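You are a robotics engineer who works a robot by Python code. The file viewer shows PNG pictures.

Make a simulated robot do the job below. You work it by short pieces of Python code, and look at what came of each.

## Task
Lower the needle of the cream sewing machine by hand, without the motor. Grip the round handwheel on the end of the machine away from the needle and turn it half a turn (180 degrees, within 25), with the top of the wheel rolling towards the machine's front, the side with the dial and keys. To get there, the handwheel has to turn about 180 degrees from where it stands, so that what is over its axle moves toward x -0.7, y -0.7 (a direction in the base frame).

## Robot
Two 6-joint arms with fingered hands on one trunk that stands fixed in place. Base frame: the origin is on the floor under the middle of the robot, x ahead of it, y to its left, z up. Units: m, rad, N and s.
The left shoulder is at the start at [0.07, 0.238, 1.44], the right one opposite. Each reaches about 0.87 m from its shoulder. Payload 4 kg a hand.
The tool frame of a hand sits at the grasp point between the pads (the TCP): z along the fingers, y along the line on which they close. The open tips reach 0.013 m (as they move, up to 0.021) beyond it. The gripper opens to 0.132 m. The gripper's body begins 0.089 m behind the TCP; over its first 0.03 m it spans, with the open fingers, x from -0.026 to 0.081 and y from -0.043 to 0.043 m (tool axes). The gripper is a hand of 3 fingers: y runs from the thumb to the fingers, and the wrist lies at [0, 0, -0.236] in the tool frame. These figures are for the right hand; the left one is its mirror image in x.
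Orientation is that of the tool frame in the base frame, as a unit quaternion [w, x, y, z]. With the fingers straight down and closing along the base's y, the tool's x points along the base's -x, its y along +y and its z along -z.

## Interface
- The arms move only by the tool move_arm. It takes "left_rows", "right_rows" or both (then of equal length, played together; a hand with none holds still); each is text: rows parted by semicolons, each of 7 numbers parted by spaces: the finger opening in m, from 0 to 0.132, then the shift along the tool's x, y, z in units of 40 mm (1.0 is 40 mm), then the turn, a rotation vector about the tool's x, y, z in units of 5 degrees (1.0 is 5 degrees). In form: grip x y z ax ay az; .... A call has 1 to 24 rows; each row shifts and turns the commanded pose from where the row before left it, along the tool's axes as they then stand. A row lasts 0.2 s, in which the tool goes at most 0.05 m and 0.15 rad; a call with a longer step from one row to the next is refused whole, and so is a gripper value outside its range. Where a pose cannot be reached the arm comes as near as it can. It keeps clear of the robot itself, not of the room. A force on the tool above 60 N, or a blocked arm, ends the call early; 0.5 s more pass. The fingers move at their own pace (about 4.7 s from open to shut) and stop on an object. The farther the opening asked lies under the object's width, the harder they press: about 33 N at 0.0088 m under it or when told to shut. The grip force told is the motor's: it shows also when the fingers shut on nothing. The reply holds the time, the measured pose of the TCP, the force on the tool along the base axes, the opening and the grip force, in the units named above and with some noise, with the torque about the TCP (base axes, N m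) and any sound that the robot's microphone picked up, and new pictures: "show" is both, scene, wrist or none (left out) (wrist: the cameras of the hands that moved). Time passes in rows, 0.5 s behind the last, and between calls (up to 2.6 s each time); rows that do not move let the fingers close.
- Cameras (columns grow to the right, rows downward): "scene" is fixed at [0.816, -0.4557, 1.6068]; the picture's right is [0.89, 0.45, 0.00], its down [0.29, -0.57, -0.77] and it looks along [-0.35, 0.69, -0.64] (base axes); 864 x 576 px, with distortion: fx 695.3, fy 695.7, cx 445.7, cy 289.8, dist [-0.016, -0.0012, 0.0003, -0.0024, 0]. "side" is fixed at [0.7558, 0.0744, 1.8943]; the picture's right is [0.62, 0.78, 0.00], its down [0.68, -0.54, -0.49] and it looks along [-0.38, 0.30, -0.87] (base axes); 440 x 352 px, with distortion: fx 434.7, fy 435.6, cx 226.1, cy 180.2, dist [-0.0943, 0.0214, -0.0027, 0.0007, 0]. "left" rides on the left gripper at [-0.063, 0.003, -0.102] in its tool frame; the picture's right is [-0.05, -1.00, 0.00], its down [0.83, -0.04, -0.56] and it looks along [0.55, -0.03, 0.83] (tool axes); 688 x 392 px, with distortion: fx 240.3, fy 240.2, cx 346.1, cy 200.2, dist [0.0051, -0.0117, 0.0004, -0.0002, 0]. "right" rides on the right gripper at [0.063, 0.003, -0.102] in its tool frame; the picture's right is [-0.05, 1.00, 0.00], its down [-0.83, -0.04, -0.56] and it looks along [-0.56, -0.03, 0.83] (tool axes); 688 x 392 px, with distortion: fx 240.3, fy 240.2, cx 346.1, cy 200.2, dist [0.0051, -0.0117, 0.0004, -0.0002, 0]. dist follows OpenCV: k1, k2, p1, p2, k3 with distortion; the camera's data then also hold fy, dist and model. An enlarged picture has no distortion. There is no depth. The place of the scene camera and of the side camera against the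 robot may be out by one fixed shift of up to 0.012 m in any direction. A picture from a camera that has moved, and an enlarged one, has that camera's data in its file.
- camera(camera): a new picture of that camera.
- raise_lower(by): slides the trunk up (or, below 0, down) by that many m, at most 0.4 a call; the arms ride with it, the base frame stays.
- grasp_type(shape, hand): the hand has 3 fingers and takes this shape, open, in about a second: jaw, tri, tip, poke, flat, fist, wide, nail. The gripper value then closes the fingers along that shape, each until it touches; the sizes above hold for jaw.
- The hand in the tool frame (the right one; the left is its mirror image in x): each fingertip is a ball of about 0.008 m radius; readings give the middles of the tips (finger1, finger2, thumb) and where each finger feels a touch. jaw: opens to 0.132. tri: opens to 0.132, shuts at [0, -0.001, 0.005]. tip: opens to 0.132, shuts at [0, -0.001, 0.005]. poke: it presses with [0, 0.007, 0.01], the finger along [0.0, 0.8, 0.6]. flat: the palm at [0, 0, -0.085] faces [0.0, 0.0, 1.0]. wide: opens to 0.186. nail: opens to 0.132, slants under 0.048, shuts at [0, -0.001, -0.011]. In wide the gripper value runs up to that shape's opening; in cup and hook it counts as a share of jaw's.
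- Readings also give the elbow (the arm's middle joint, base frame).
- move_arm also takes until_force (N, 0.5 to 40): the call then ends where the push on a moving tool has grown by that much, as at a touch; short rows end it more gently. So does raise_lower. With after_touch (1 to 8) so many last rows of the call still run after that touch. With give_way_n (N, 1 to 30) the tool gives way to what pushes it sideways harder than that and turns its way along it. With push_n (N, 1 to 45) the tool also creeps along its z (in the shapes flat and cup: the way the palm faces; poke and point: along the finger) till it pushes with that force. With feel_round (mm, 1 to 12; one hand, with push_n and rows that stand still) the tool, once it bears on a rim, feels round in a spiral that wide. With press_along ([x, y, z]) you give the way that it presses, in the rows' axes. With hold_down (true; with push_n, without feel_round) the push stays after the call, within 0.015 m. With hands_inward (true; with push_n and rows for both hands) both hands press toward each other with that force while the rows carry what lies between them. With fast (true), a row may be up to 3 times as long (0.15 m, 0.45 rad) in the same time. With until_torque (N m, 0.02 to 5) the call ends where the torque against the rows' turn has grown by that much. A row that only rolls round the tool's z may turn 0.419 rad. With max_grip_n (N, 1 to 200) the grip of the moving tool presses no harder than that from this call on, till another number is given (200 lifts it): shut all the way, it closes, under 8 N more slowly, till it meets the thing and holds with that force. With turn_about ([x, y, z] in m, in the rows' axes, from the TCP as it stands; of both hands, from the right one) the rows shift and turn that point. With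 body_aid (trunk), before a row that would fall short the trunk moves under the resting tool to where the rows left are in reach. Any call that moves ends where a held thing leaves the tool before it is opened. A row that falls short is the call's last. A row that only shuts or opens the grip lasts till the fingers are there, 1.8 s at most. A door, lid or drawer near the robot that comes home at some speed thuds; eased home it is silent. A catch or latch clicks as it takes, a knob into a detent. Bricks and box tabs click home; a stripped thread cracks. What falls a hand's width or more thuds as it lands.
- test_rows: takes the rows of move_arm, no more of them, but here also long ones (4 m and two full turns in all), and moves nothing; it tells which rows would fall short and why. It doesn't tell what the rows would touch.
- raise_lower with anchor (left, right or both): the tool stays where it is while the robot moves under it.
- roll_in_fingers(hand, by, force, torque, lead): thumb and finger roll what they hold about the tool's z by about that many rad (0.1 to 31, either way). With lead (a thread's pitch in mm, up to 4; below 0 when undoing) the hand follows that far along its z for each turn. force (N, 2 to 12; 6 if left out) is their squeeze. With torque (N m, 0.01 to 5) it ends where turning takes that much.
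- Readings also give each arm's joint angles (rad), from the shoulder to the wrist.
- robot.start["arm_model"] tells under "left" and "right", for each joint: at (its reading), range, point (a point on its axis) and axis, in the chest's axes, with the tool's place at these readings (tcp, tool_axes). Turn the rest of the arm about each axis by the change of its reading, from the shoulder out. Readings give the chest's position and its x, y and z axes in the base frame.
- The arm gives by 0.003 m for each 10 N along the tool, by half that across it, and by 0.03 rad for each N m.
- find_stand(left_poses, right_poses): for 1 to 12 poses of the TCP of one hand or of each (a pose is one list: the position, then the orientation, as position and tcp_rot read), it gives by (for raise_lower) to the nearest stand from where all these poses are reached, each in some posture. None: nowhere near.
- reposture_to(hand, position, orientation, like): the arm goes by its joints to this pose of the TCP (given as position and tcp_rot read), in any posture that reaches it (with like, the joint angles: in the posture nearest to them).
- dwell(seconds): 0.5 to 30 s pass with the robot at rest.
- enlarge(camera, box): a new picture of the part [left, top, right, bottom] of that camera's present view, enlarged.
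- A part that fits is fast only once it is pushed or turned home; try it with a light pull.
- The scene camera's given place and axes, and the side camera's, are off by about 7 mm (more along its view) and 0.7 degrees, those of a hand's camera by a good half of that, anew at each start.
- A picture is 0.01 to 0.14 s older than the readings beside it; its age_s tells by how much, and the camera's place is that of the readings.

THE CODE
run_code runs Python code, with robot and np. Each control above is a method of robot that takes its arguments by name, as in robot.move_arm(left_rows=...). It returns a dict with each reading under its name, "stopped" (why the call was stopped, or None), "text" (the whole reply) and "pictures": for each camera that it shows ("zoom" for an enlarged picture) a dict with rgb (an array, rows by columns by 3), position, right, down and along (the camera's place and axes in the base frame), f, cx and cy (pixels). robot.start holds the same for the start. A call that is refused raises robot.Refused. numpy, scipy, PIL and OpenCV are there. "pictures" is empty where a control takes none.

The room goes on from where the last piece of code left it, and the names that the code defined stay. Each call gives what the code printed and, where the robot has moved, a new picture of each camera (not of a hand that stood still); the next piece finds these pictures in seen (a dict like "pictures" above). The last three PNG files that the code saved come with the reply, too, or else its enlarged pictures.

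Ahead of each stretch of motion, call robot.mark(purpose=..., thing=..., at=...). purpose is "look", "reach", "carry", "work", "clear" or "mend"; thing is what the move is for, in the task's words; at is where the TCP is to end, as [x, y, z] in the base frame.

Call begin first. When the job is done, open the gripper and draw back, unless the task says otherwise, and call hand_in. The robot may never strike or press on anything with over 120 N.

Request:
begin()

```text
The code runs in /workdir/runs/start0.
clock: 0.0
left_position: [0.4043, 0.4779, 1.143]
left_tcp_rot: [0.0, 0.0, 1.0, 0.0]
left_ft_force: [0.3, -0.7, -0.2]
left_moment: [-0.03, 0.04, 0.02]
left_opening: 0.1318
left_finger_force: 0.1
left_shape: jaw
left_fingertips: [[-0.0124, 0.074, 0.0053], [0.0123, 0.0742, 0.0054], [-0.0005, -0.0756, 0.0043]]
left_joint angles: [-0.159, 1.55, 0.0, 1.925, -1.646, 1.428, -1.211]
left_elbow: [0.0974, 0.5576, 1.4285]
right_position: [0.6561, -0.2356, 1.1596]
right_tcp_rot: [-0.001, -0.001, 1.0, -0.001]
right_ft_force: [-0.5, 0.3, 0.0]
right_moment: [0.0, 0.0, 0.0]
right_opening: 0.1321
right_finger_force: 0.0
right_shape: jaw
right_fingertips: [[0.0123, 0.0743, 0.0053], [-0.0116, 0.0744, 0.0046], [-0.0002, -0.0748, 0.004]]
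right_joint angles: [0.995, 0.0, 0.0, 1.018, 0.0, -2.011, -1.571]
right_elbow: [0.3545, -0.2363, 1.2898]
trunk travel left (down, up): [-0.886, 0.054]
chest position: [0.0031, 0.0023, 1.4416]
chest axes: [[1.0, 0.0, -0.0028], [0.0, 1.0, -0.0011], [0.0028, 0.0011, 1.0]]
at 0 s; pictures: scene, right, left, side
```

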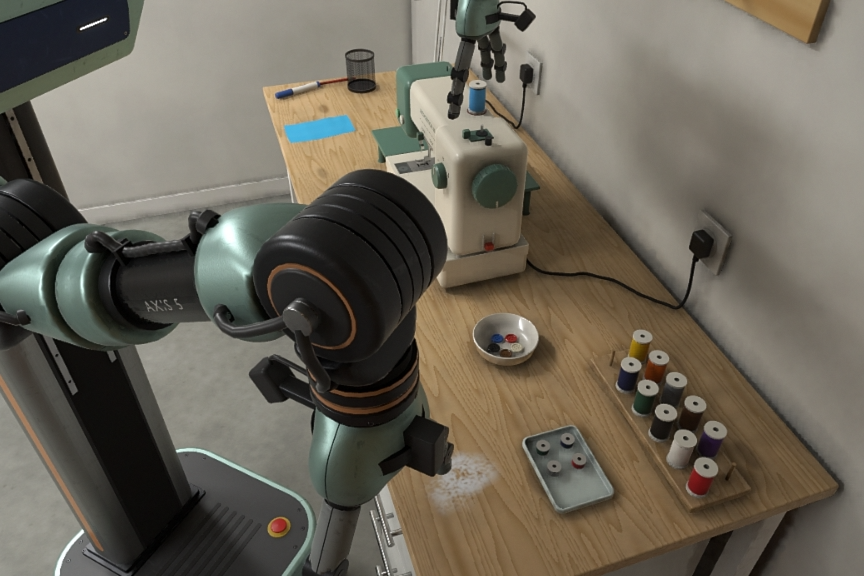

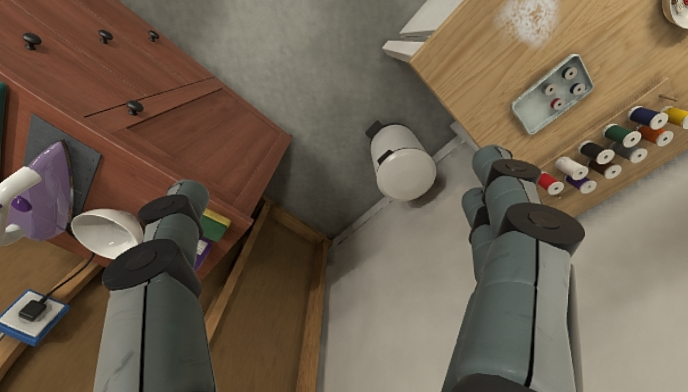

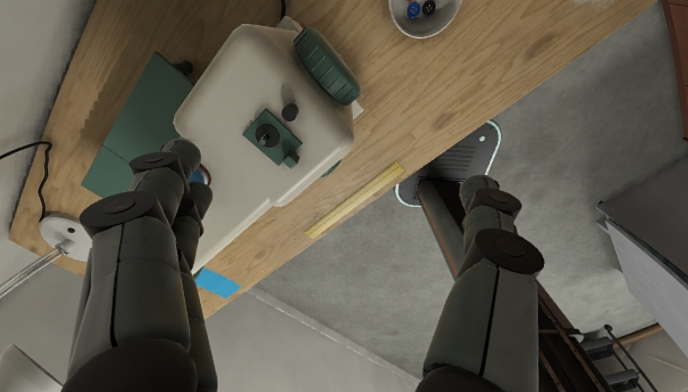

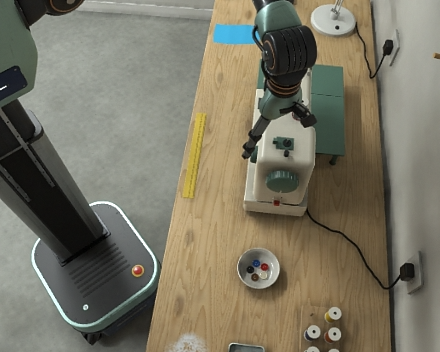

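```python
import json
print(robot.start.keys())
print(json.dumps(robot.start["arm_model"],default=str))
for k,p in robot.start["pictures"].items():
    print(k,{a:b for a,b in p.items() if a!='rgb'})
from PIL import Image
z1=robot.enlarge(camera="scene",box=[420,110,560,250])
z2=robot.enlarge(camera="side",box=[240,130,330,220])
z3=robot.enlarge(camera="left",box=[260,0,400,140])
for z in (z1,z2,z3):
    print(z['text']); print({a:b for a,b in z['pictures']['zoom'].items() if a!='rgb'}, z['pictures']['zoom']['rgb'].shape)
```

```text
dict_keys(['stopped', 'text', 'clock', 'left_position', 'left_tcp_rot', 'left_ft_force', 'left_moment', 'left_opening', 'left_finger_force', 'left_shape', 'left_fingertips', 'left_joint angles', 'left_elbow', 'right_position', 'right_tcp_rot', 'right_ft_force', 'right_moment', 'right_opening', 'right_finger_force', 'right_shape', 'right_fingertips', 'right_joint angles', 'right_elbow', 'trunk travel left (down, up)', 'chest position', 'chest axes', 'pictures', 'arm_model'])
{"left": {"at": [-0.15935, 1.55003, 0.0, 1.9258, -1.64672, 1.42785, -1.21196], "range": [[-1.15192, 2.96706], [-0.40143, 2.56563], [0.0, 0.0], [0.03491, 2.51327], [-2.86234, 2.86234], [-2.00713, 2.00713], [-3.00197, 3.00197]], "point": [[0.066, 0.1662, 0.0008], [0.066, 0.236, 0.0009], [0.0657, 0.3322, -0.001], [0.0945, 0.5565, -0.01], [0.1983, 0.5495, -0.0262], [0.3972, 0.475, -0.0562], [0.3974, 0.4751, -0.1112]], "axis": [[0.0, -1.0, -0.0011], [0.9878, 0.0002, -0.1559], [0.0, 0.0, 0.0], [-0.1559, -0.0197, -0.9876], [-0.9273, 0.3474, 0.1394], [0.3511, 0.9363, 0.0027], [-0.0038, -0.0014, 1.0]], "slides": [false, false, false, false, false, false, false], "tcp": [0.3981, 0.4753, -0.2925], "tool_axes": [[-1.0, 0.0, -0.0038], [0.0, 1.0, 0.0014], [0.0038, 0.0014, -1.0]]}, "right":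 {"at": [0.99431, 0.00017, 0.0, 1.01753, -0.00035, -2.01027, -1.57149], "range": [[-1.15192, 2.96706], [-0.40143, 2.56563], [0.0, 0.0], [0.03491, 2.51327], [-2.86234, 2.86234], [-2.00713, 2.00713], [-3.00197, 3.00197]], "point": [[0.066, -0.1695, 0.0004], [0.066, -0.2393, 0.0004], [0.1468, -0.2393, -0.0518], [0.3515, -0.2392, -0.1485], [0.4555, -0.2392, -0.1321], [0.6492, -0.2393, -0.04], [0.6495, -0.2393, -0.095]], "axis": [[0.0, -1.0, -0.0011], [-0.5427, 0.001, -0.8399], [0.0, 0.0, 0.0], [-0.0001, -1.0, -0.0011], [0.9031, -0.0006, 0.4295], [-0.0002, -1.0, -0.0008], [0.0045, 0.0008, -1.0]], "slides": [false, false, false, false, false, false, false], "tcp": [0.6503, -0.2391, -0.2764], "tool_axes": [[-1.0, -0.0004, -0.0045], [-0.0004, 1.0, 0.0008], [0.0045, 0.0008, -1.0]]}}
scene {'position': array([ 0.816 , -0.4557,  1.6068]), 'right': array([0.8932, 0.4497, 0.    ]), 'down': array([ 0.2877, -0.5716, -0.7684]), 'along': array([-0.3455,  0.6864, -0.6399]), 'f': 695.3, 'cx': 445.7, 'cy': 289.8, 'fy': 695.7, 'dist': array([-0.016 , -0.0012,  0.0003, -0.0024,  0.    ]), 'model': 'radial', 'age_s': 0.104}
right {'position': array([ 0.593 , -0.2335,  1.262 ]), 'right': array([ 5.190e-02,  9.987e-01, -6.000e-04]), 'down': array([ 0.8316, -0.0428,  0.5537]), 'along': array([ 0.5529, -0.0293, -0.8328]), 'f': 240.3, 'cx': 346.1, 'cy': 200.2, 'fy': 240.2, 'dist': array([ 0.0051, -0.0117,  0.0004, -0.0002,  0.    ]), 'model': 'radial', 'age_s': 0.044}
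left {'position': array([0.4675, 0.4806, 1.2455]), 'right': array([ 5.060e-02, -9.987e-01, -2.000e-04]), 'down': array([-0.8297, -0.042 ,  0.5565]), 'along': array([-0.5558, -0.028 , -0.8308]), 'f': 240.3, 'cx': 346.1, 'cy': 200.2, 'fy': 240.2, 'dist': array([ 0.0051, -0.0117,  0.0004, -0.0002,  0.    ]), 'model': 'radial', 'age_s': 0.025}
side {'position': array([0.7558, 0.0744, 1.8943]), 'right': array([0.6225, 0.7826, 0.    ]), 'down': array([ 0.6831, -0.5434, -0.488 ]), 'along': array([-0.3819,  0.3038, -0.8729]), 'f': 434.7, 'cx': 226.1, 'cy': 180.2, 'fy': 435.6, 'dist': array([-0.0943,  0.0214, -0.0027,  0.0007,  0.    ]), 'model': 'radial', 'age_s': 0.106}
4.10 times; it has an f, cx and cy of its own
{'position': array([ 0.816 , -0.4557,  1.6068]), 'right': array([0.8932, 0.4497, 0.    ]), 'down': array([ 0.2877, -0.5716, -0.7684]), 'along': array([-0.3455,  0.6864, -0.6399]), 'f': 2852.3, 'cx': 249.3, 'cy': 739.0, 'age_s': 0.104} (576, 864, 3)
3.88 times; it has an f, cx and cy of its own
{'position': array([0.7558, 0.0744, 1.8943]), 'right': array([0.6225, 0.7826, 0.    ]), 'down': array([ 0.6831, -0.5434, -0.488 ]), 'along': array([-0.3819,  0.3038, -0.8729]), 'f': 1687.0, 'cx': -9.7, 'cy': 195.2, 'age_s': 0.106} (351, 440, 3)
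2.76 times; it has an f, cx and cy of its own
{'position': array([0.4675, 0.4806, 1.2455]), 'right': array([ 5.060e-02, -9.987e-01, -2.000e-04]), 'down': array([-0.8297, -0.042 ,  0.5565]), 'along': array([-0.5558, -0.028 , -0.8308]), 'f': 662.2, 'cx': 388.6, 'cy': 554.5, 'age_s': 0.025} (389, 688, 3)
at 0 s; pictures: 002_zoom.png, 003_zoom.png, 004_zoom.png
```

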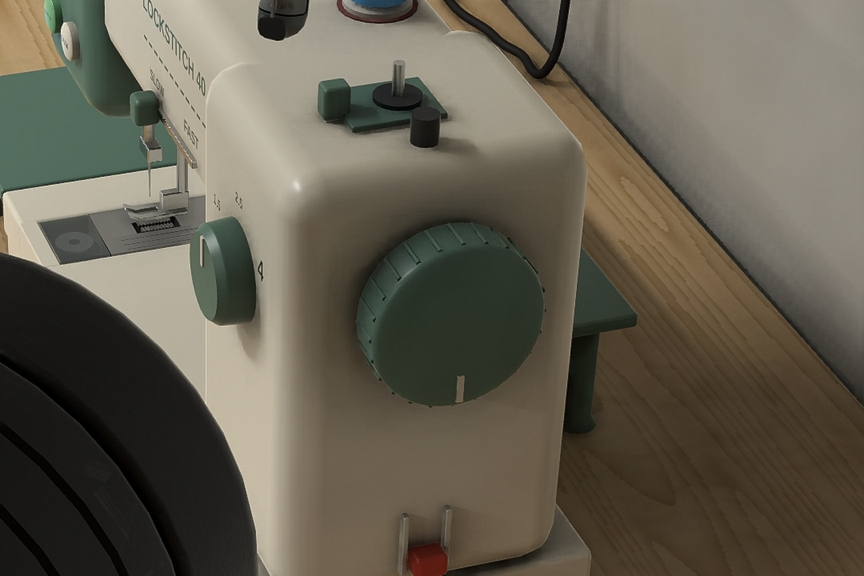

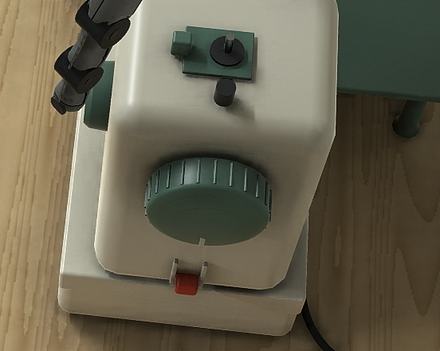

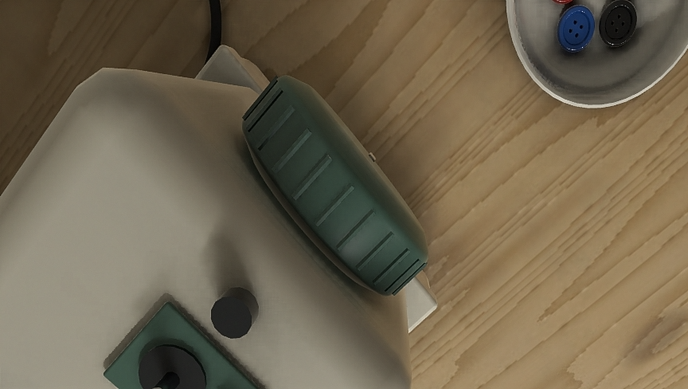

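```python
import cv2
from scipy.spatial.transform import Rotation as Rot
Z1,Z2,Z3=[z['pictures']['zoom'] for z in (z1,z2,z3)]
def ray(p,u,v):
    fy=p.get('fy',p['f'])
    if 'dist' in p:
        K=np.array([[p['f'],0,p['cx']],[0,fy,p['cy']],[0,0,1]])
        x,y=cv2.undistortPoints(np.array([[[u,v]]],float),K,np.array(p['dist'],float))[0,0]
    else:
        x,y=(u-p['cx'])/p['f'],(v-p['cy'])/fy
    d=np.array(p['along'])+x*np.array(p['right'])+y*np.array(p['down'])
    return np.array(p['position']),d/np.linalg.norm(d)
def proj(p,P):
    P=np.atleast_2d(P)-np.array(p['position'])
    c=np.stack([P@p['right'],P@p['down'],P@p['along']],1)
    fy=p.get('fy',p['f'])
    K=np.array([[p['f'],0,p['cx']],[0,fy,p['cy']],[0,0,1]])
    return cv2.projectPoints(c,np.zeros(3),np.zeros(3),K,np.array(p.get('dist',np.zeros(5)),float))[0][:,0]
def tri(*obs):
    A=np.zeros((3,3));b=np.zeros(3);rs=[ray(*o) for o in obs]
    for o,d in rs:
        M=np.eye(3)-np.outer(d,d);A+=M;b+=M@o
    P=np.linalg.solve(A,b)
    return P,[round(float(np.linalg.norm(np.cross(P-o,d))),4) for o,d in rs]
np.set_printoptions(precision=4,suppress=True)
print('post',tri((Z1,425,112),(Z2,226,87),(Z3,230,318)))
print('mark',tri((Z1,460,402),(Z2,201,246),(Z3,373,157)))
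print('switch',tri((Z1,428,556),(Z2,187,283)))
S=robot.start['pictures']
print('blue button',tri((S['scene'],497,338),(S['side'],256,264),(Z3,576,27)))
a=robot.enlarge(camera="scene",box=[450,140,546,236])['pictures']['zoom']
b=robot.enlarge(camera="side",box=[250,150,315,210])['pictures']['zoom']
c=robot.enlarge(camera="scene",box=[360,40,600,300])['pictures']['zoom']
```

```text
post (array([0.4143, 0.5198, 1.0587]), [0.0088, 0.0048, 0.0043])
mark (array([0.4497, 0.4841, 0.9511]), [0.0076, 0.0045, 0.0034])
switch (array([0.433 , 0.4962, 0.8584]), [0.007, 0.007])
blue button (array([0.5089, 0.3723, 0.7625]), [0.0088, 0.0052, 0.005])
at 0 s; pictures: 005_zoom.png, 006_zoom.png, 007_zoom.png
```

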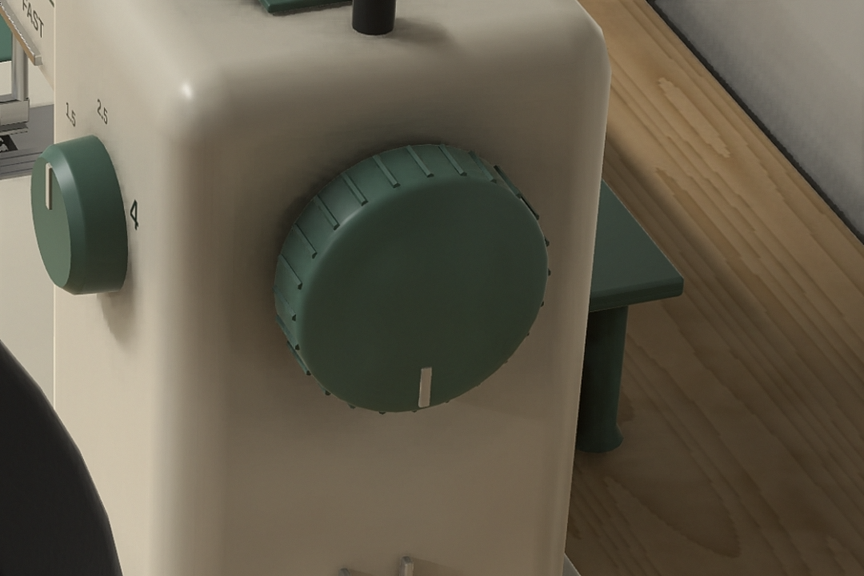

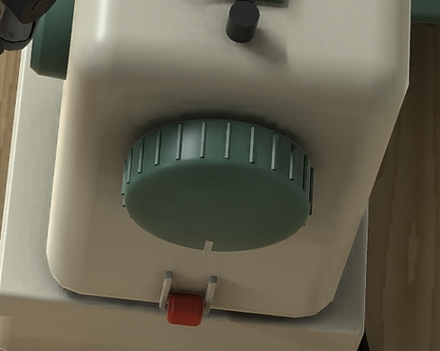

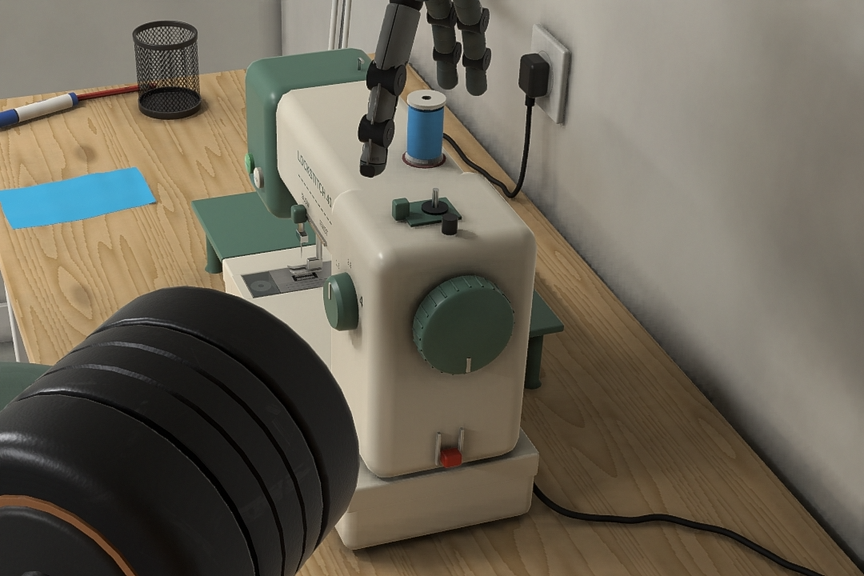

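```python
A_,B_,C_=a,b,c
st=robot.start
def Rq(q): return Rot.from_quat([q[1],q[2],q[3],q[0]]).as_matrix()
def qR(R):
    q=Rot.from_matrix(R).as_quat(); return [float(q[3]),float(q[0]),float(q[1]),float(q[2])]
tips=np.array(st['left_position'])+np.array(st['left_fingertips'])@Rq(st['left_tcp_rot']).T
print(tips)
print(proj(C_,tips), proj(Z2,tips), proj(S['left'],tips))
def fk(q,hand='left',chest=None,axes=None,full=False):
    m=st['arm_model'][hand]
    R=np.eye(3);t=np.zeros(3);pts=[]
    for i in range(7):
        ax=np.array(m['axis'][i]);p=np.array(m['point'][i])
        pts.append(R@p+t)
        if np.linalg.norm(ax)<.5: continue
        Ri=Rot.from_rotvec(ax/np.linalg.norm(ax)*(q[i]-m['at'][i])).as_matrix()
        t=R@(p-Ri@p)+t;R=R@Ri
    P=R@np.array(m['tcp'])+t; T=R@np.array(m['tool_axes']).T
    C=np.array(st['chest position'] if chest is None else chest);Ax=np.array(st['chest axes'] if axes is None else axes).T
    if full: return C+Ax@P,Ax@T,[C+Ax@p for p in pts]
    return C+Ax@P,Ax@T
print(fk(st['left_joint angles'],full=True))
d=robot.enlarge(camera="left",box=[150,0,420,280])['pictures']['zoom']
e=robot.enlarge(camera="side",box=[180,40,400,230])['pictures']['zoom']
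f=robot.enlarge(camera="scene",box=[430,50,526,130])['pictures']['zoom']
print(proj(f,tips),proj(e,tips))
```

```text
[[0.4167 0.5519 1.1377]
 [0.392  0.5521 1.1376]
 [0.4048 0.4023 1.1387]]
[[486.0647 104.5295]
 [455.4346  98.3418]
 [382.6435 182.4412]] [[283.6779 -24.7262]
 [253.521  -52.7364]
 [ 62.2901 102.2474]] [[193.0079 157.0167]
 [206.5578 199.4776]
 [489.4785 192.3588]]
(array([0.4005, 0.4774, 1.1476]), array([[-1.    , -0.0019,  0.0009],
       [-0.0019,  1.    , -0.0002],
       [-0.0009, -0.0002, -1.    ]]), [array([0.0691, 0.1685, 1.442 ]), array([0.0691, 0.2383, 1.4421]), array([0.0688, 0.3345, 1.44  ]), array([0.0976, 0.5588, 1.4307]), array([0.2013, 0.5519, 1.4143]), array([0.4002, 0.4775, 1.3839]), array([0.4003, 0.4775, 1.3289])])
[[623.3559 264.8812]
 [524.1361 244.8375]
 [288.3452 517.2593]] [[238.1198 155.8852]
 [224.0353 142.8033]
 [134.7224 215.1872]]
at 0 s; pictures: 008_zoom.png, 009_zoom.png, 010_zoom.png
```

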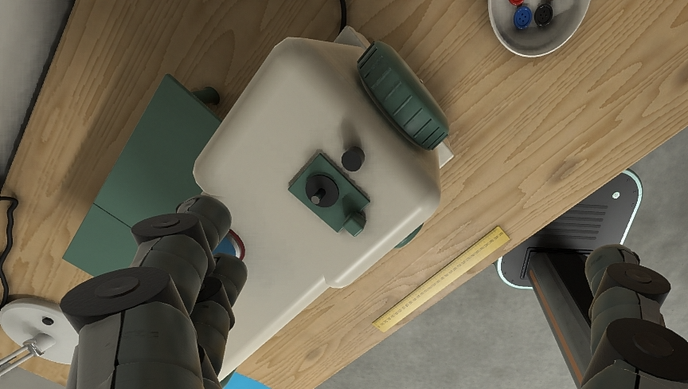

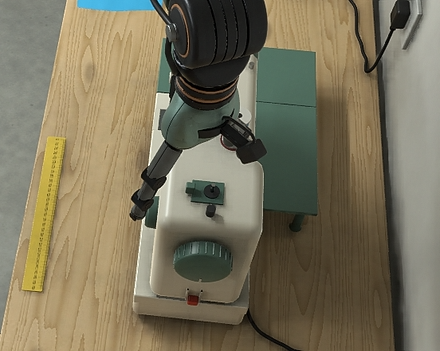

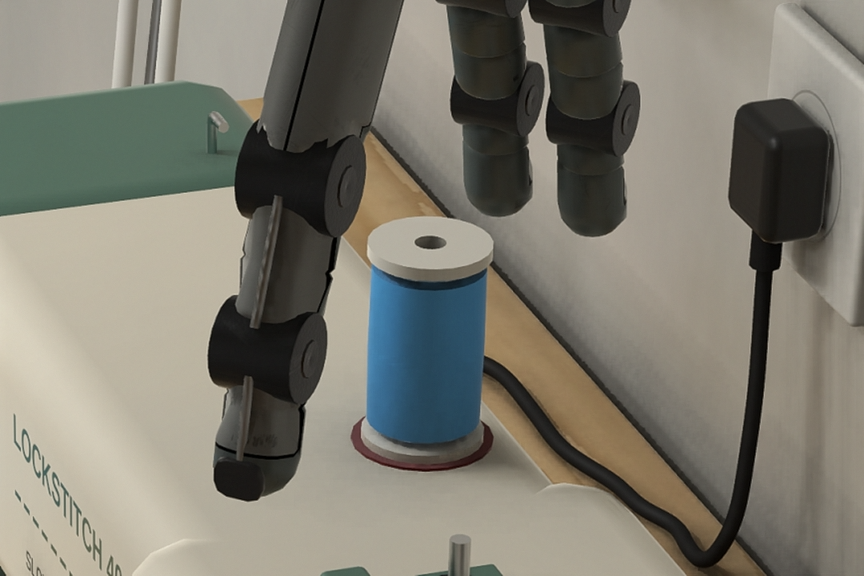

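```python
from scipy.optimize import least_squares
D_,E_,F_=d,e,f
def adj(p,x):
    q=dict(p);R=Rot.from_rotvec(x[3:6]).as_matrix()
    q['position']=np.array(p['position'])+x[:3]
    for k in('right','down','along'): q[k]=R@np.array(p[k])
    return q
ci={'sc':0,'si':1,'le':2}
known=[('sc',F_,tips[0],(592,204)),('sc',F_,tips[1],(498,184)),('sc',F_,tips[2],(257,455)),('si',Z2,tips[2],(68,100)),
       ('le',D_,tips[0],(203,221)),('le',D_,tips[2],(613,272))]
feats={'post':[('sc',Z1,(425,112)),('si',Z2,(226,87)),('le',Z3,(230,318))],
 'mark':[('sc',A_,(424,406)),('si',B_,(207,253)),('le',Z3,(373,157))],
 'pin':[('sc',Z1,(399,62)),('si',Z2,(229,36)),('le',D_,(315,200))],
 'switch':[('sc',Z1,(428,556)),('si',Z2,(187,283))],
 'blue':[('sc',S['scene'],(497,338)),('si',S['side'],(256,264)),('le',Z3,(576,27))],
 'tabcorner':[('sc',Z1,(636,315)),('si',E_,(318,213)),('le',D_,(166,73))],
 }
names=list(feats)
P0=np.array([tri(*[(p,*uv) for _,p,uv in feats[n]])[0] for n in names])
def res(x):
    cams=x[:18].reshape(3,6);P=x[18:].reshape(-1,3);r=[]
    for k,p,X,uv in known:
        dist=np.linalg.norm(X-p['position'])
        r+=list((proj(adj(p,cams[ci[k]]),X)[0]-uv)/p['f']*dist/0.0015)
    for n,X in zip(names,P):
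        for k,p,uv in feats[n]:
            dist=np.linalg.norm(X-p['position'])
            r+=list((proj(adj(p,cams[ci[k]]),X)[0]-uv)/p['f']*dist/0.001)
    for i,s in enumerate((1,1,.55)):
        r+=list(cams[i,:3]/(.005*s))+list(cams[i,3:]/(np.radians(.45)*s))
    return np.array(r)
sol=least_squares(res,np.r_[np.zeros(18),P0.ravel()],x_scale=0.01)
cams=sol.x[:18].reshape(3,6);print(cams);print(dict(zip(names,sol.x[18:].reshape(-1,3))));print(np.round(sol.fun,1))
Aa,Ba,Z3a=adj(A_,cams[0]),adj(B_,cams[1]),adj(Z3,cams[2])
def onz(p,u,v,z):
    o,d=ray(p,u,v);return o+d*(z-o[2])/d[2]
# table edge direction
Sa={'scene':adj(S['scene'],cams[0]),'side':adj(S['side'],cams[1]),'left':adj(S['left'],cams[2])}
for p,u1,u2,z in [(Sa['side'],(214,10),(147,345),.755),(Sa['scene'],(263,88),(417,572),.755),(Sa['left'],(205,318),(655,3),.755),(adj(D_,cams[2]),(166,73),(63,259),.83),(adj(E_,cams[1]),(318,213),(316,50),.83),(adj(Z2,cams[1]),(60,272),(300,305),.83)]:
    p1,p2=onz(p,*u1,z),onz(p,*u2,z);print(p1,p2,np.degrees(np.arctan2(*(p2-p1)[[1,0]])))
for n,p in (('A',A_),('B',B_),('Z3',Z3)):
    im=Image.fromarray(p['rgb']);s=2 if n!='A' else 1
    im.resize((im.width*s,im.height*s),Image.BICUBIC).point(lambda v:min(255,int(255*(v/255)**.65))).save(n+'.png')
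```

```text
[[ 0.0004 -0.0036 -0.0008 -0.0057 -0.0105 -0.0048]
 [-0.0028  0.0042 -0.0025 -0.0063 -0.0032  0.005 ]
 [ 0.0004 -0.0046 -0.0008  0.0012  0.0045  0.002 ]]
{'post': array([0.4144, 0.5197, 1.0462]), 'mark': array([0.4512, 0.4822, 0.9387]), 'pin': array([0.3923, 0.5414, 1.0537]), 'switch': array([0.4357, 0.4973, 0.8424]), 'blue': array([0.512 , 0.3687, 0.75  ]), 'tabcorner': array([0.4374, 0.7642, 0.8206])}
[-0.  -0.  -0.8 -0.1 -0.  -0.   0.2 -1.2  0.7 -0.5  0.5 -1.   0.4  0.2
 -0.1 -0.3  0.1  0.1 -0.4 -0.4 -0.4  0.6 -0.5 -0.3  0.   0.   0.3  0.1
  0.1  0.3 -0.1 -0.   0.1  0.   0.1  0.4  0.9 -0.3  0.5  0.4  0.5  0.1
 -0.7  0.5 -0.4  0.3  0.1 -0.7 -0.2 -0.7 -1.3 -0.6 -0.6  0.8 -0.5 -0.8
 -0.4  0.6  0.2 -1.7 -0.3  0.3  1.1  0.5]
[-0.3577  0.8892  0.755 ] [0.5068 0.0152 0.755 ] -45.31037300190487
[-0.4881  1.003   0.755 ] [ 0.5916 -0.0758  0.755 ] -44.976357688366555
[-0.4146  0.9514  0.755 ] [ 0.5591 -0.0311  0.755 ] -45.25682146202741
[0.4383 0.7574 0.83  ] [0.1941 0.9997 0.83  ] 135.22102712832543
[0.4402 0.7591 0.83  ] [0.1948 1.0061 0.83  ] 134.81164759193817
[0.3703 0.4381 0.83  ] [0.4931 0.5525 0.83  ] 42.96993951076736
at 0 s; pictures: A.png, B.png, Z3.png
```

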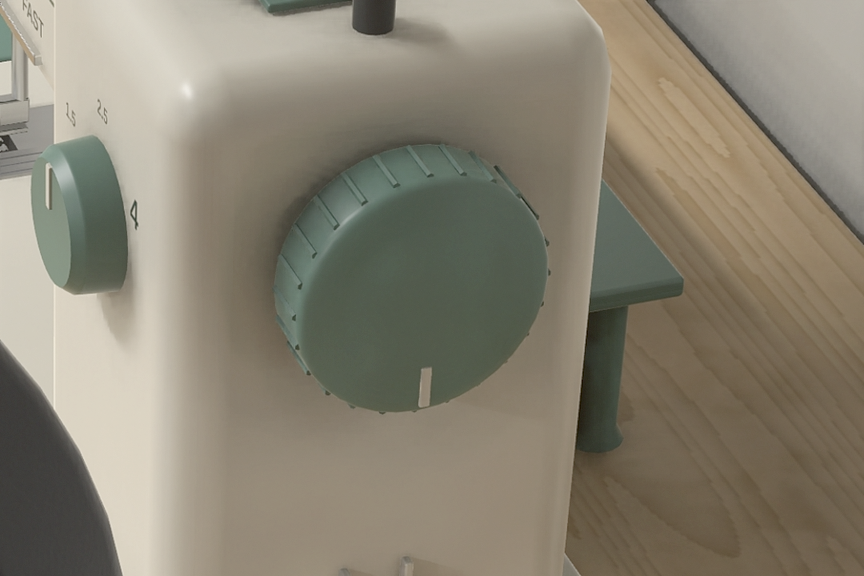

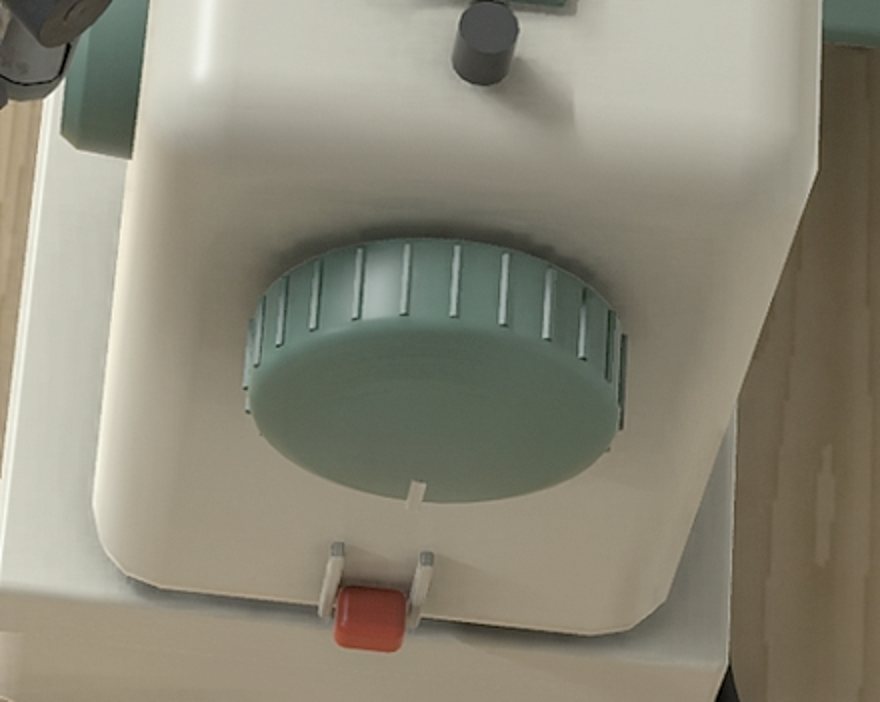

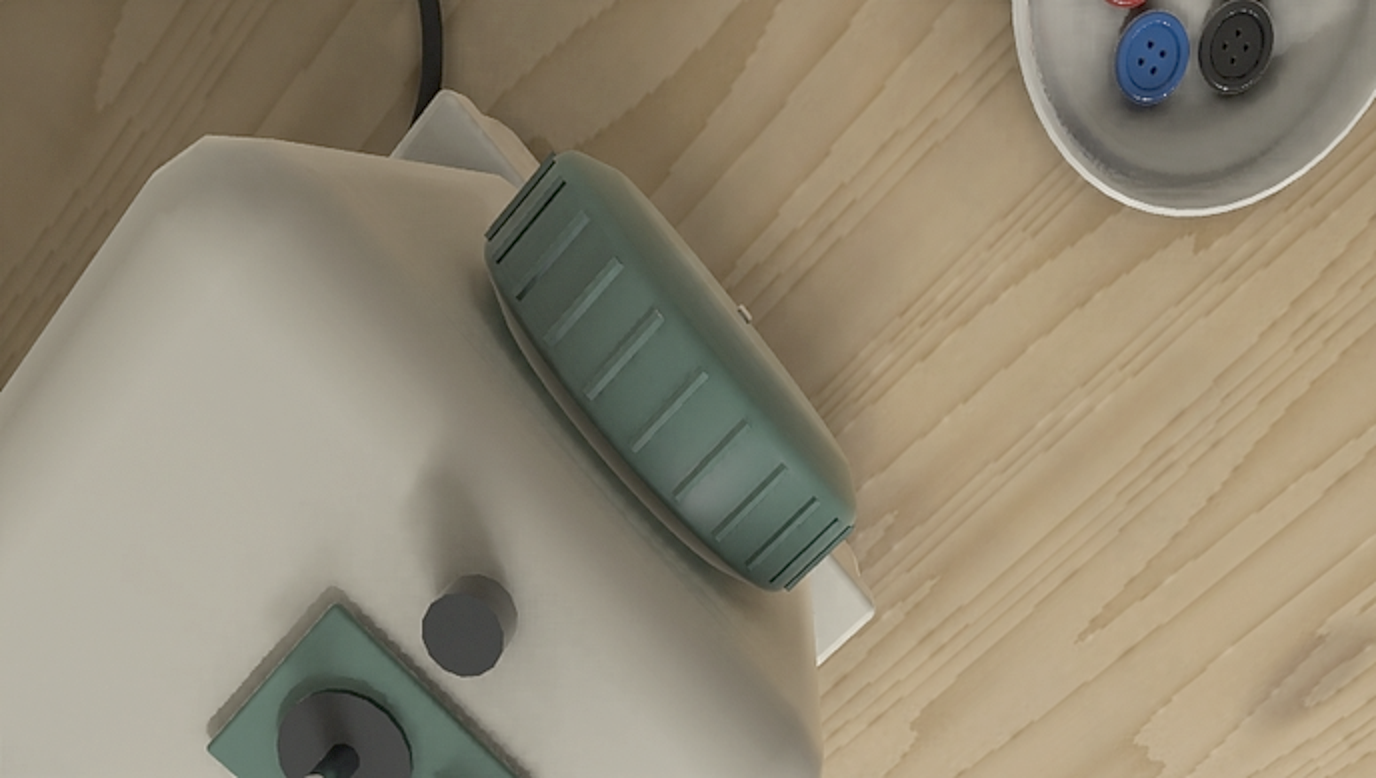

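```python
ribs=[(Ba,np.array([(256,365),(279,345),(314,329),(357,319),(404,315),(455,317),(503,325),(547,339),(583,359),(608,380)])/2,np.array([(264,297),(285,277),(319,261),(361,248),(408,243),(458,244),(506,253),(551,268),(586,289),(611,311)])/2,-75),
(Z3a,np.array([(585,215),(619,261),(659,313),(705,373),(748,423),(785,467),(817,499)])[::-1]/2,np.array([(519,297),(551,340),(589,395),(635,448),(678,496),(717,540),(751,566)])[::-1]/2,-45),
(Aa,np.array([(300,286),(314,255),(336,227),(365,202),(397,186),(430,176),(464,175)]),np.array([(281,257),(295,225),(317,197),(344,175),(376,157),(409,147),(442,145)]),-75)]
def wres(x):
    C=x[:3];yaw,r,w,step=x[3:7];n=np.array([np.cos(yaw),np.sin(yaw),0]);bk=np.cross(n,[0,0,1]);out=[]
    for k,(p,o,i,_) in enumerate(ribs):
        an=x[7+k]+step*np.arange(len(o))
        ring=C+r*(np.outer(np.sin(an),bk)+np.outer(np.cos(an),[0,0,1]))
        s=np.linalg.norm(C-p['position'])/p['f']*1000
        out+=list((proj(p,ring-n*w/2)-o).ravel()*s)+list((proj(p,ring+n*w/2)-i).ravel()*s)
    return np.array(out)
ws=least_squares(wres,np.r_[.44,.49,.98,np.radians(135),.04,.02,np.radians(15),np.radians([r[3] for r in ribs])])
print(ws.x[:3],np.degrees(ws.x[3]),ws.x[4:6],np.degrees(ws.x[6:]),ws.fun.std())
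W=ws.x[:3].copy()
n=np.array([-1,1,0])/2**.5;bk=np.array([1,1,0])/2**.5;up=np.array([0,0,1.])
def toolR(roll,pitch=0,yaw=0):
    # roll 0: y = toward back; pitch>0 : pointing down
    R=np.stack([np.cross(bk,n),bk,n],1)
    return Rot.from_rotvec(up*np.radians(yaw)).as_matrix()@Rot.from_rotvec(-bk*np.radians(pitch)).as_matrix()@R@Rot.from_rotvec([0,0,np.radians(roll)]).as_matrix()
print(toolR(0),toolR(0,20)[:,2])
idx=[0,1,3,4,5,6]
def ik(P,R,q0,dz=0,hand='left'):
    rg=np.array(st['arm_model'][hand]['range'])[idx]
    ch=np.array(st['chest position'])+[0,0,dz]
    def r(x):
        q=np.zeros(7);q[idx]=x
        p,T=fk(q,hand,ch)
        return np.r_[p-P,0.3*Rot.from_matrix(T@R.T).as_rotvec()]
    s=least_squares(r,np.clip(np.array(q0)[idx],rg[:,0]+1e-4,rg[:,1]-1e-4),bounds=(rg[:,0],rg[:,1]),max_nfev=40)
    q=np.zeros(7);q[idx]=s.x
    return q,np.linalg.norm(s.fun)
for h in ('left','right'):
    try:
        r=robot.find_stand(**{h+'_poses':[list(map(float,W))+qR(toolR(a)) for a in (0,90,180)]});print(h,r['text'])
    except Exception as ex: print(ex)
for dz in (0.05,0,-.05,-.1,-.15,-.2,-.3,-.4):
    q,e_=ik(W,toolR(0),[.5,.8,0,.8,-1,1.8,0],dz)
    print(dz,q,round(e_,4),fk(q,'left',np.array(st['chest position'])+[0,0,dz],full=True)[2][3])
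```

```text
[0.4416 0.4923 0.9726] 134.95092190202263 [0.0384 0.016 ] [ 14.9843 -74.7035 -45.4149 -74.9654] 0.29883952006536657
[[ 0.      0.7071 -0.7071]
 [ 0.      0.7071  0.7071]
 [ 1.      0.      0.    ]] [-0.6645  0.6645 -0.342 ]
left by: -0.6
right by: None
0.05 [-0.0725  0.7685  0.      1.5903 -2.8623  2.0071 -2.4206] 0.3263 [0.0822 0.4611 1.26  ]
0 [-1.1519  2.5656  0.      1.6771 -1.372   1.324  -1.7667] 0.2564 [0.3269 0.4129 1.5241]
-0.05 [-1.1519  2.5656  0.      1.6432 -1.3649  1.4083 -1.8001] 0.2296 [0.3269 0.4129 1.4741]
-0.1 [-1.1519  2.5656  0.      1.605  -1.3606  1.5003 -1.8366] 0.2064 [0.3269 0.4129 1.4241]
-0.15 [-1.1519  2.5656  0.      1.5619 -1.3604  1.5992 -1.877 ] 0.1875 [0.3269 0.4129 1.3741]
-0.2 [-1.1029  2.5656  0.      1.5651 -1.3723  1.6976 -1.9091] 0.1727 [0.3226 0.4129 1.3366]
-0.3 [-0.941   2.5656  0.      1.6202 -1.4139  1.8813 -1.9816] 0.1496 [0.304  0.4129 1.2762]
-0.4 [0.6988 0.1712 0.     1.4502 1.2891 2.0071 2.4278] 0.0573 [0.2952 0.2929 0.8195]
at 0 s; pictures: scene, side
```

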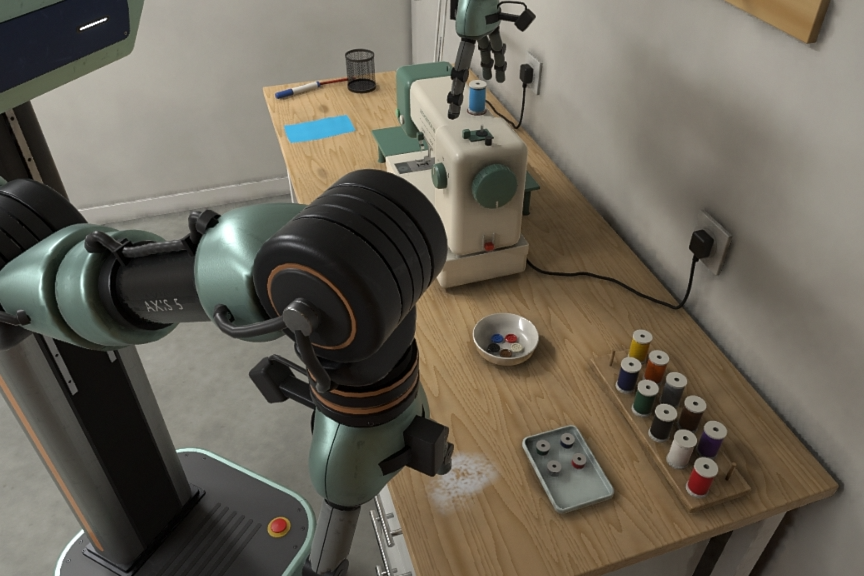

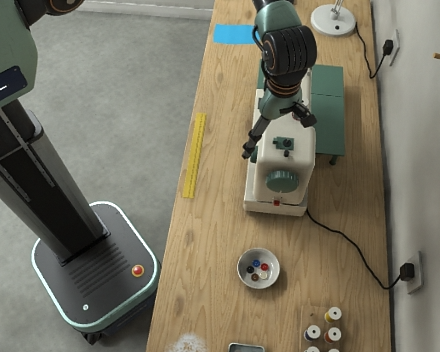

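```python
import time
m=st['arm_model']['left']
def rod(ax,t):
    K=np.array([[0,-ax[2],ax[1]],[ax[2],0,-ax[0]],[-ax[1],ax[0],0]]);return np.eye(3)+np.sin(t)*K+(1-np.cos(t))*K@K
MM={h:dict(ax=[np.array(a)/max(np.linalg.norm(a),1e-9) for a in st['arm_model'][h]['axis']],p=[np.array(a) for a in st['arm_model'][h]['point']],at=st['arm_model'][h]['at'],tcp=np.array(st['arm_model'][h]['tcp']),T=Rot.from_matrix(np.array(st['arm_model'][h]['tool_axes']).T).as_matrix()) for h in('left','right')}
CH=np.array(st['chest position']);AX=np.array(st['chest axes']).T
def fk(q,hand='left',chest=None,axes=None,full=False):
    m=MM[hand];R=np.eye(3);t=np.zeros(3);pts=[]
    for i in range(7):
        p=m['p'][i];pts.append(R@p+t)
        if i==2: continue
        Ri=rod(m['ax'][i],q[i]-m['at'][i]);t=R@(p-Ri@p)+t;R=R@Ri
    C=CH if chest is None else np.array(chest);Ax=AX if axes is None else np.array(axes).T
    P=C+Ax@(R@m['tcp']+t);T=Ax@R@m['T']
    return (P,T,[C+Ax@p for p in pts]) if full else (P,T)
rng=np.random.default_rng(0);RG=np.array(m['range'])
def allik(P,R,dz,hand='left',N=14):
    out=[]
    for _ in range(N):
        q,e=ik(P,R,rng.uniform(RG[:,0],RG[:,1]),dz,hand)
        if e<0.003 and not any(np.abs(q-o)[:6].max()<.05 for o in out): out.append(q)
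    return out
t0=time.time()
for dz in (-.2,-.25,-.3,-.35,-.4,-.45,-.5,-.55,-.6,-.65):
    for q in allik(W,toolR(0),dz):
        pts=fk(q,'left',CH+[0,0,dz],full=True)[2];print(dz,q,pts[3],pts[5])
print(time.time()-t0)
for nm,uv in (('backright',(840,487)),('rightedge',(620,570)),('front',(417,572)),('bowl',(506,345)),('tray',(568,470)),('spoolY',(640,360)),('spoolR',(700,492))):
    print(nm,onz(Sa['scene'],*uv,.745))
print('corner',onz(S['right'],409,62,.745),onz(S['right'],465,0,.745),onz(S['right'],480,145,.745))
for z in (.7,.8,.9):print('dresser',onz(S['right'],253,222,z),onz(S['right'],0,70,z))
print('bin',onz(S['right'],405,172,.3))
```

```text
-0.6 [ 1.2128  0.1868  0.      1.1845 -2.0129 -2.0071 -0.9527] [0.3746 0.2978 0.7597] [0.6079 0.325  0.9723]
-0.6 [1.2128 0.1865 0.     1.1842 1.1284 2.0071 2.1889] [0.3746 0.2977 0.7597] [0.6079 0.325  0.9723]
-0.65 [ 1.3488  0.1769  0.      1.0852 -2.0432 -1.9785 -0.9781] [0.3835 0.2947 0.7517] [0.6087 0.3252 0.9726]
-0.65 [1.349  0.1766 0.     1.0845 1.0981 1.9788 2.1637] [0.3835 0.2946 0.7518] [0.6087 0.3253 0.9726]
2.45591402053833
backright [1.0781 0.315  0.745 ]
rightedge [0.8246 0.0491 0.745 ]
front [ 0.5889 -0.0713  0.745 ]
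bowl [0.531  0.3651 0.745 ]
tray [0.7131 0.1662 0.745 ]
spoolY [0.7512 0.4355 0.745 ]
spoolR [0.8956 0.2154 0.745 ]
corner [ 0.6324 -0.1182  0.745 ] [ 0.5455 -0.0326  0.745 ] [0.8032 0.0556 0.745 ]
dresser [ 1.0299 -0.535   0.7   ] [ 0.5851 -0.9907  0.7   ]
dresser [ 0.9521 -0.4814  0.8   ] [ 0.5865 -0.856   0.8   ]
dresser [ 0.8744 -0.4277  0.9   ] [ 0.5879 -0.7212  0.9   ]
bin [1.0944 0.0027 0.3   ]
at 0 s; pictures: none, as the robot has not moved
```

```python
def coneR(al,ph,flip=False,be=0):
    # wrist leans by al from the axle, at angle ph round it (0 top, +90 front)
    R=toolR(0,al)
    R=Rot.from_rotvec(up*np.radians(be)).as_matrix()@R
    if flip: R=R@np.diag([-1,-1,1.])
    return Rot.from_rotvec(-n*np.radians(ph)).as_matrix()@R
print(-coneR(30,90)[:,2], -coneR(30,0)[:,2], coneR(30,0))
def wrist_ik(Pw,dz,q0=(.5,.5,1.)):
    ch=CH+[0,0,dz]
    def r(x):
        return fk([x[0],x[1],0,x[2],0,0,0],'left',ch,full=True)[2][5]-Pw
    s=least_squares(r,q0,bounds=(RG[[0,1,3],0],RG[[0,1,3],1]),max_nfev=25)
    q=np.array([s.x[0],s.x[1],0,s.x[2],0,0,0]);pts=fk(q,'left',ch,full=True)[2]
    return q,np.linalg.norm(s.fun),pts
phs=list(range(-90,181,15))
t0=time.time()
for al in (20,30,40,50,65):
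    print('alpha',al);print('      ',' '.join('%4d'%p for p in phs))
    for dz in (0,-.1,-.15,-.2,-.25,-.3,-.4,-.5):
        row=[]
        for ph in phs:
            z=coneR(al,ph)[:,2];q,e,pts=wrist_ik(W-.008*n-.236*z,dz)
            fa=pts[5]-pts[4];fa/=np.linalg.norm(fa)
            row.append('   .' if e>.002 else '%3d%s'%(np.degrees(np.arccos(fa@z)),'e' if pts[3][2]<.85 else ' '))
        print('%6.2f'%dz,' '.join(row))
print(time.time()-t0)
```

```text
[ 0.2588 -0.9659  0.    ] [ 0.6124 -0.6124  0.5   ] [[-0.3536  0.7071 -0.6124]
 [ 0.3536  0.7071  0.6124]
 [ 0.866  -0.     -0.5   ]]
alpha 20
        -90  -75  -60  -45  -30  -15    0   15   30   45   60   75   90  105  120  135  150  165  180
  0.00    .    .    .    .    .    .    .    .    .    .    .    .    .    .    .    .    .    .    .
 -0.10    .    .    .    .    . 122  122  120  118  115  113  112  111  113  115     .    .    .    .
 -0.15    .    .    .    . 129  129  127  125  122  118  115  113  113  113  115  119     .    .    .
 -0.20    .    .    . 135  135  133  131  128  124  120  117  114  113  113  115  117  121  126     .
 -0.25    . 137  140  139  138  136  133  130  126  122  118  115  113  112  113  116  119  124  128 
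 -0.30 142  142  142  141  139  137  134  131  126  122  118  114  112  111  111  113  116  121  125 
 -0.40 141  141  141  140  139  136  133  130  126  121e 116e 112e 109e 107e 107e 108e 110e 114e 118e
 -0.50 136  137  138  137  136  133  131e 127e 123e 118e 114e 109e 105e 103e 101e 102e 103e 106e 110e
alpha 30
        -90  -75  -60  -45  -30  -15    0   15   30   45   60   75   90  105  120  135  150  165  180
  0.00    .    .    .    .    .    . 103  106  104  102   99   98     .    .    .    .    .    .    .
 -0.10    .    .    .    .    . 125  124  120  116  111  107  104  103  105  110     .    .    .    .
 -0.15    .    .    .    . 132  132  129  125  120  114  109  105  104  105  108  114     .    .    .
 -0.20    .    .    . 136  138  137  133  129  123  117  111  106  104  104  106  111  118  126     .
 -0.25    .    .    . 143  142  140  136  132  126  119  113  107  104  103  104  108  114  121  129 
 -0.30    .    . 146  146  144  142  138  133  127  120  113  107  103  101  102  105  110  117  124 
 -0.40 148  148  148  147  145  142  138  133  128  121e 114e 107e 101e  98e  97e  99e 103e 108e 114e
 -0.50 145  146  146  145  143  140  136  131e 126e 119e 112e 105e  99e  94e  92e  92e  95e  99e 105e
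alpha 40
        -90  -75  -60  -45  -30  -15    0   15   30   45   60   75   90  105  120  135  150  165  180
  0.00    .    .    .    .    .    . 110  107  103   97   93   91   93     .    .    .    .    .    .
 -0.10    .    .    .    . 124  128  126  121  115  107  100   95   94   97  103     .    .    .    .
 -0.15    .    .    .    . 134  134  132  126  119  111  103   97   94   95  100  108     .    .    .
 -0.20    .    .    . 137  141  140  136  131  124  115  106   99   94   94   98  104  113  127     .
 -0.25    .    .    . 145  146  144  140  134  127  118  108  100   95   93   95  101  109  118  132 
 -0.30    .    .    . 149  149  146  142  137  129  120  110  101e  95e  92e  93e  97e 104  113  123 
 -0.40    .    . 152  152  150  148  144  138  131  122e 112e 102e  94e  89e  88e  90e  95e 102e 111e
 -0.50    .    .    . 151  149  146  141  136  129e 121e 112e 102e  93e  87e  83e  83e  87e  93e 100e
alpha 50
        -90  -75  -60  -45  -30  -15    0   15   30   45   60   75   90  105  120  135  150  165  180
  0.00    .    .    .    .    . 111  112  107  100   92   85   82   84   92     .    .    .    .    .
 -0.10    .    .    .    . 128  130  127  122  114  104   94   87   84   88   96  110     .    .    .
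 -0.15    .    .    .    . 136  137  133  128  119  109   98   89   85   86   92  102  119     .    .
 -0.20    .    .    . 137  143  142  139  133  125  114  102   91   85   85   89   98  109     .    .
 -0.25    .    .    . 146  149  147  144  138  129  118  106   94   86   83   86   93  103  116     .
 -0.30    .    .    . 151  152  151  147  141  133  122  109   96e  87e  83e  84e  89e  98e 109  122 
 -0.40    .    .    . 156  155  153  149  144  136  126e 113e 100e  88e  81e  79e  82e  88e  97e 108e
 -0.50    .    .    . 152  153  151  147  142  135e 125e 114e 102e  90e  81e  76e  76e  80e  87e  96e
alpha 65
        -90  -75  -60  -45  -30  -15    0   15   30   45   60   75   90  105  120  135  150  165  180
  0.00    .    .    .    .    . 113  110  104   95   84   74   68   70   81     .    .    .    .    .
 -0.10    .    .    .    . 130  130  126  120  111   99   85   74   70   74   85  102     .    .    .
 -0.15    .    .    .    . 138  137  133  127  119  106   92   78   71   72   80   94  114     .    .
 -0.20    .    .    . 138  145  143  139  134  126  114   98   83   73   71   77   88  103     .    .
 -0.25    .    .    . 147  151  149  145  140  132  121  105   88   75   71   74   83   96  111     .
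 -0.30    .    .    . 153  155  154  150  145  138  127  111   93e  78e  71e  72e  79e  90e 103  119 
 -0.40    .    .    . 158  161  159  156  152  145  134e 120e 103e  86e  74e  70e  72e  80e  90e 103e
 -0.50    .    .    .    . 159  158  155  151  144  135e 123e 108e  92e  78e  70e  68e  72e  79e  90e
3.208956480026245
at 0 s; pictures: none, as the robot has not moved
```

```python
for q4 in (0.035,.1,.2,.25,.3,.4,.5,.6,.8):
    pts=fk([.8,.1,0,q4,0,0,0],full=True)[2];print(q4,round(np.linalg.norm(pts[5]-pts[1]),4),end='; ')
print()
def tcp_for(R,s=-0.003): return W+s*n-0.005*R[:,2]
phs=np.arange(-20,175,5)
for al in (30,35,40):
    print('alpha',al)
    for dz in (0.02,0,-.02,-.04,-.06,-.08,-.1,-.15,-.2,-.25,-.3,-.35):
        ok=[];el=[];ez=[]
        for ph in phs:
            R=coneR(al,ph);z=R[:,2];q,e,pts=wrist_ik(tcp_for(R)-.236*z,dz)
            fa=pts[5]-pts[4];fa/=np.linalg.norm(fa)
            if e<.0005 and np.degrees(np.arccos(fa@z))<114: ok.append(int(ph));el.append(q[3]);ez.append(pts[3][2])
        if ok: print('%6.2f'%dz,ok[0],ok[-1],'span',ok[-1]-ok[0],len(ok)*5-5,'elbow',np.round([el[0],max(el),el[-1]],2),'elbow z',round(min(ez),3))
# housing wall
print('guard L base',tri((adj(Z1,cams[0]),402,514),(Ba,337/2,543/2))[0]-W)
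print('guard R base',tri((adj(Z1,cams[0]),446,506),(Ba,427/2,552/2))[0]-W)
for P in (tri((adj(Z1,cams[0]),402,514),(Ba,337/2,543/2))[0],tri((adj(Z1,cams[0]),446,506),(Ba,427/2,552/2))[0]): print((P-W)@n,(P-W)@bk)
from PIL import ImageDraw
def ring(s,r,N=72):
    an=np.linspace(0,2*np.pi,N);return W+s*n+r*(np.outer(np.sin(an),bk)+np.outer(np.cos(an),up))
def overlay(p,name,sc=2,rings=((-.011,.038,'red'),(.011,.038,'yellow'))):
    im=Image.fromarray(p['rgb']);im=im.resize((im.width*sc,im.height*sc),Image.BICUBIC).point(lambda v:min(255,int(255*(v/255)**.65)));dr=ImageDraw.Draw(im)
    for s,r,c in rings: dr.line([tuple(x) for x in proj(p,ring(s,r))*sc],fill=c)
    im.save(name)
overlay(Z3a,'o1.png');overlay(Ba,'o2.png');overlay(Aa,'o3.png',1)
```

```text
0.035 0.637; 0.1 0.6382; 0.2 0.6388; 0.25 0.6385; 0.3 0.6378; 0.4 0.6352; 0.5 0.631; 0.6 0.6253; 0.8 0.6091; 
alpha 30
  0.02 10 75 span 65 65 elbow [0.41 0.73 0.39] elbow z 1.192
  0.00 0 85 span 85 85 elbow [0.35 0.87 0.43] elbow z 1.163
 -0.02 -5 95 span 100 100 elbow [0.44 0.97 0.41] elbow z 1.137
 -0.04 20 105 span 85 85 elbow [0.97 1.07 0.32] elbow z 1.113
 -0.06 30 110 span 80 80 elbow [1.11 1.15 0.48] elbow z 1.09
 -0.08 35 120 span 85 85 elbow [1.2  1.23 0.38] elbow z 1.068
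 -0.10 40 125 span 85 85 elbow [1.28 1.29 0.5 ] elbow z 1.046
 -0.15 50 130 span 80 80 elbow [1.43 1.44 0.83] elbow z 0.994
 -0.20 55 140 span 85 85 elbow [1.55 1.55 0.95] elbow z 0.944
 -0.25 60 145 span 85 85 elbow [1.64 1.64 1.1 ] elbow z 0.896
 -0.30 65 155 span 90 90 elbow [1.72 1.72 1.16] elbow z 0.851
 -0.35 65 165 span 100 100 elbow [1.76 1.77 1.2 ] elbow z 0.808
alpha 35
  0.02 0 85 span 85 85 elbow [0.46 0.94 0.43] elbow z 1.173
  0.00 -5 95 span 100 100 elbow [0.5  1.04 0.34] elbow z 1.149
 -0.02 -10 100 span 110 110 elbow [0.52 1.13 0.48] elbow z 1.125
 -0.04 20 110 span 90 90 elbow [1.11 1.21 0.33] elbow z 1.102
 -0.06 25 115 span 90 90 elbow [1.22 1.28 0.46] elbow z 1.08
 -0.08 35 120 span 85 85 elbow [1.33 1.35 0.54] elbow z 1.059
 -0.10 35 130 span 95 95 elbow [1.38 1.41 0.38] elbow z 1.038
 -0.15 45 135 span 90 90 elbow [1.54 1.55 0.77] elbow z 0.986
 -0.20 55 145 span 90 90 elbow [1.65 1.65 0.89] elbow z 0.937
 -0.25 55 150 span 95 95 elbow [1.73 1.74 1.06] elbow z 0.889
 -0.30 60 160 span 100 100 elbow [1.8  1.81 1.11] elbow z 0.843
 -0.35 60 170 span 110 110 elbow [1.84 1.86 1.14] elbow z 0.799
alpha 40
  0.02 -10 90 span 100 100 elbow [0.22 1.1  0.53] elbow z 1.161
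  0.00 -10 100 span 110 110 elbow [0.55 1.19 0.38] elbow z 1.138
 -0.02 -15 105 span 120 100 elbow [0.52 1.27 0.48] elbow z 1.116
 -0.04 20 110 span 90 90 elbow [1.23 1.34 0.55] elbow z 1.094
 -0.06 25 120 span 95 95 elbow [1.33 1.4  0.33] elbow z 1.073
 -0.08 30 125 span 95 95 elbow [1.42 1.47 0.42] elbow z 1.052
 -0.10 35 130 span 95 95 elbow [1.49 1.52 0.49] elbow z 1.031
 -0.15 45 140 span 95 95 elbow [1.64 1.65 0.68] elbow z 0.98
 -0.20 50 145 span 95 95 elbow [1.74 1.75 0.92] elbow z 0.931
 -0.25 55 155 span 100 100 elbow [1.82 1.83 0.99] elbow z 0.882
 -0.30 60 165 span 105 105 elbow [1.89 1.9  1.04] elbow z 0.836
 -0.35 60 170 span 110 110 elbow [1.92 1.95 1.15] elbow z 0.791
guard L base [-0.0184  0.0029 -0.1098]
guard R base [-0.0037  0.0175 -0.1098]
0.015055151403802727 -0.010949519515457785
0.015009240379820715 0.00971043958840416
at 0 s; pictures: o1.png, o2.png, o3.png
```

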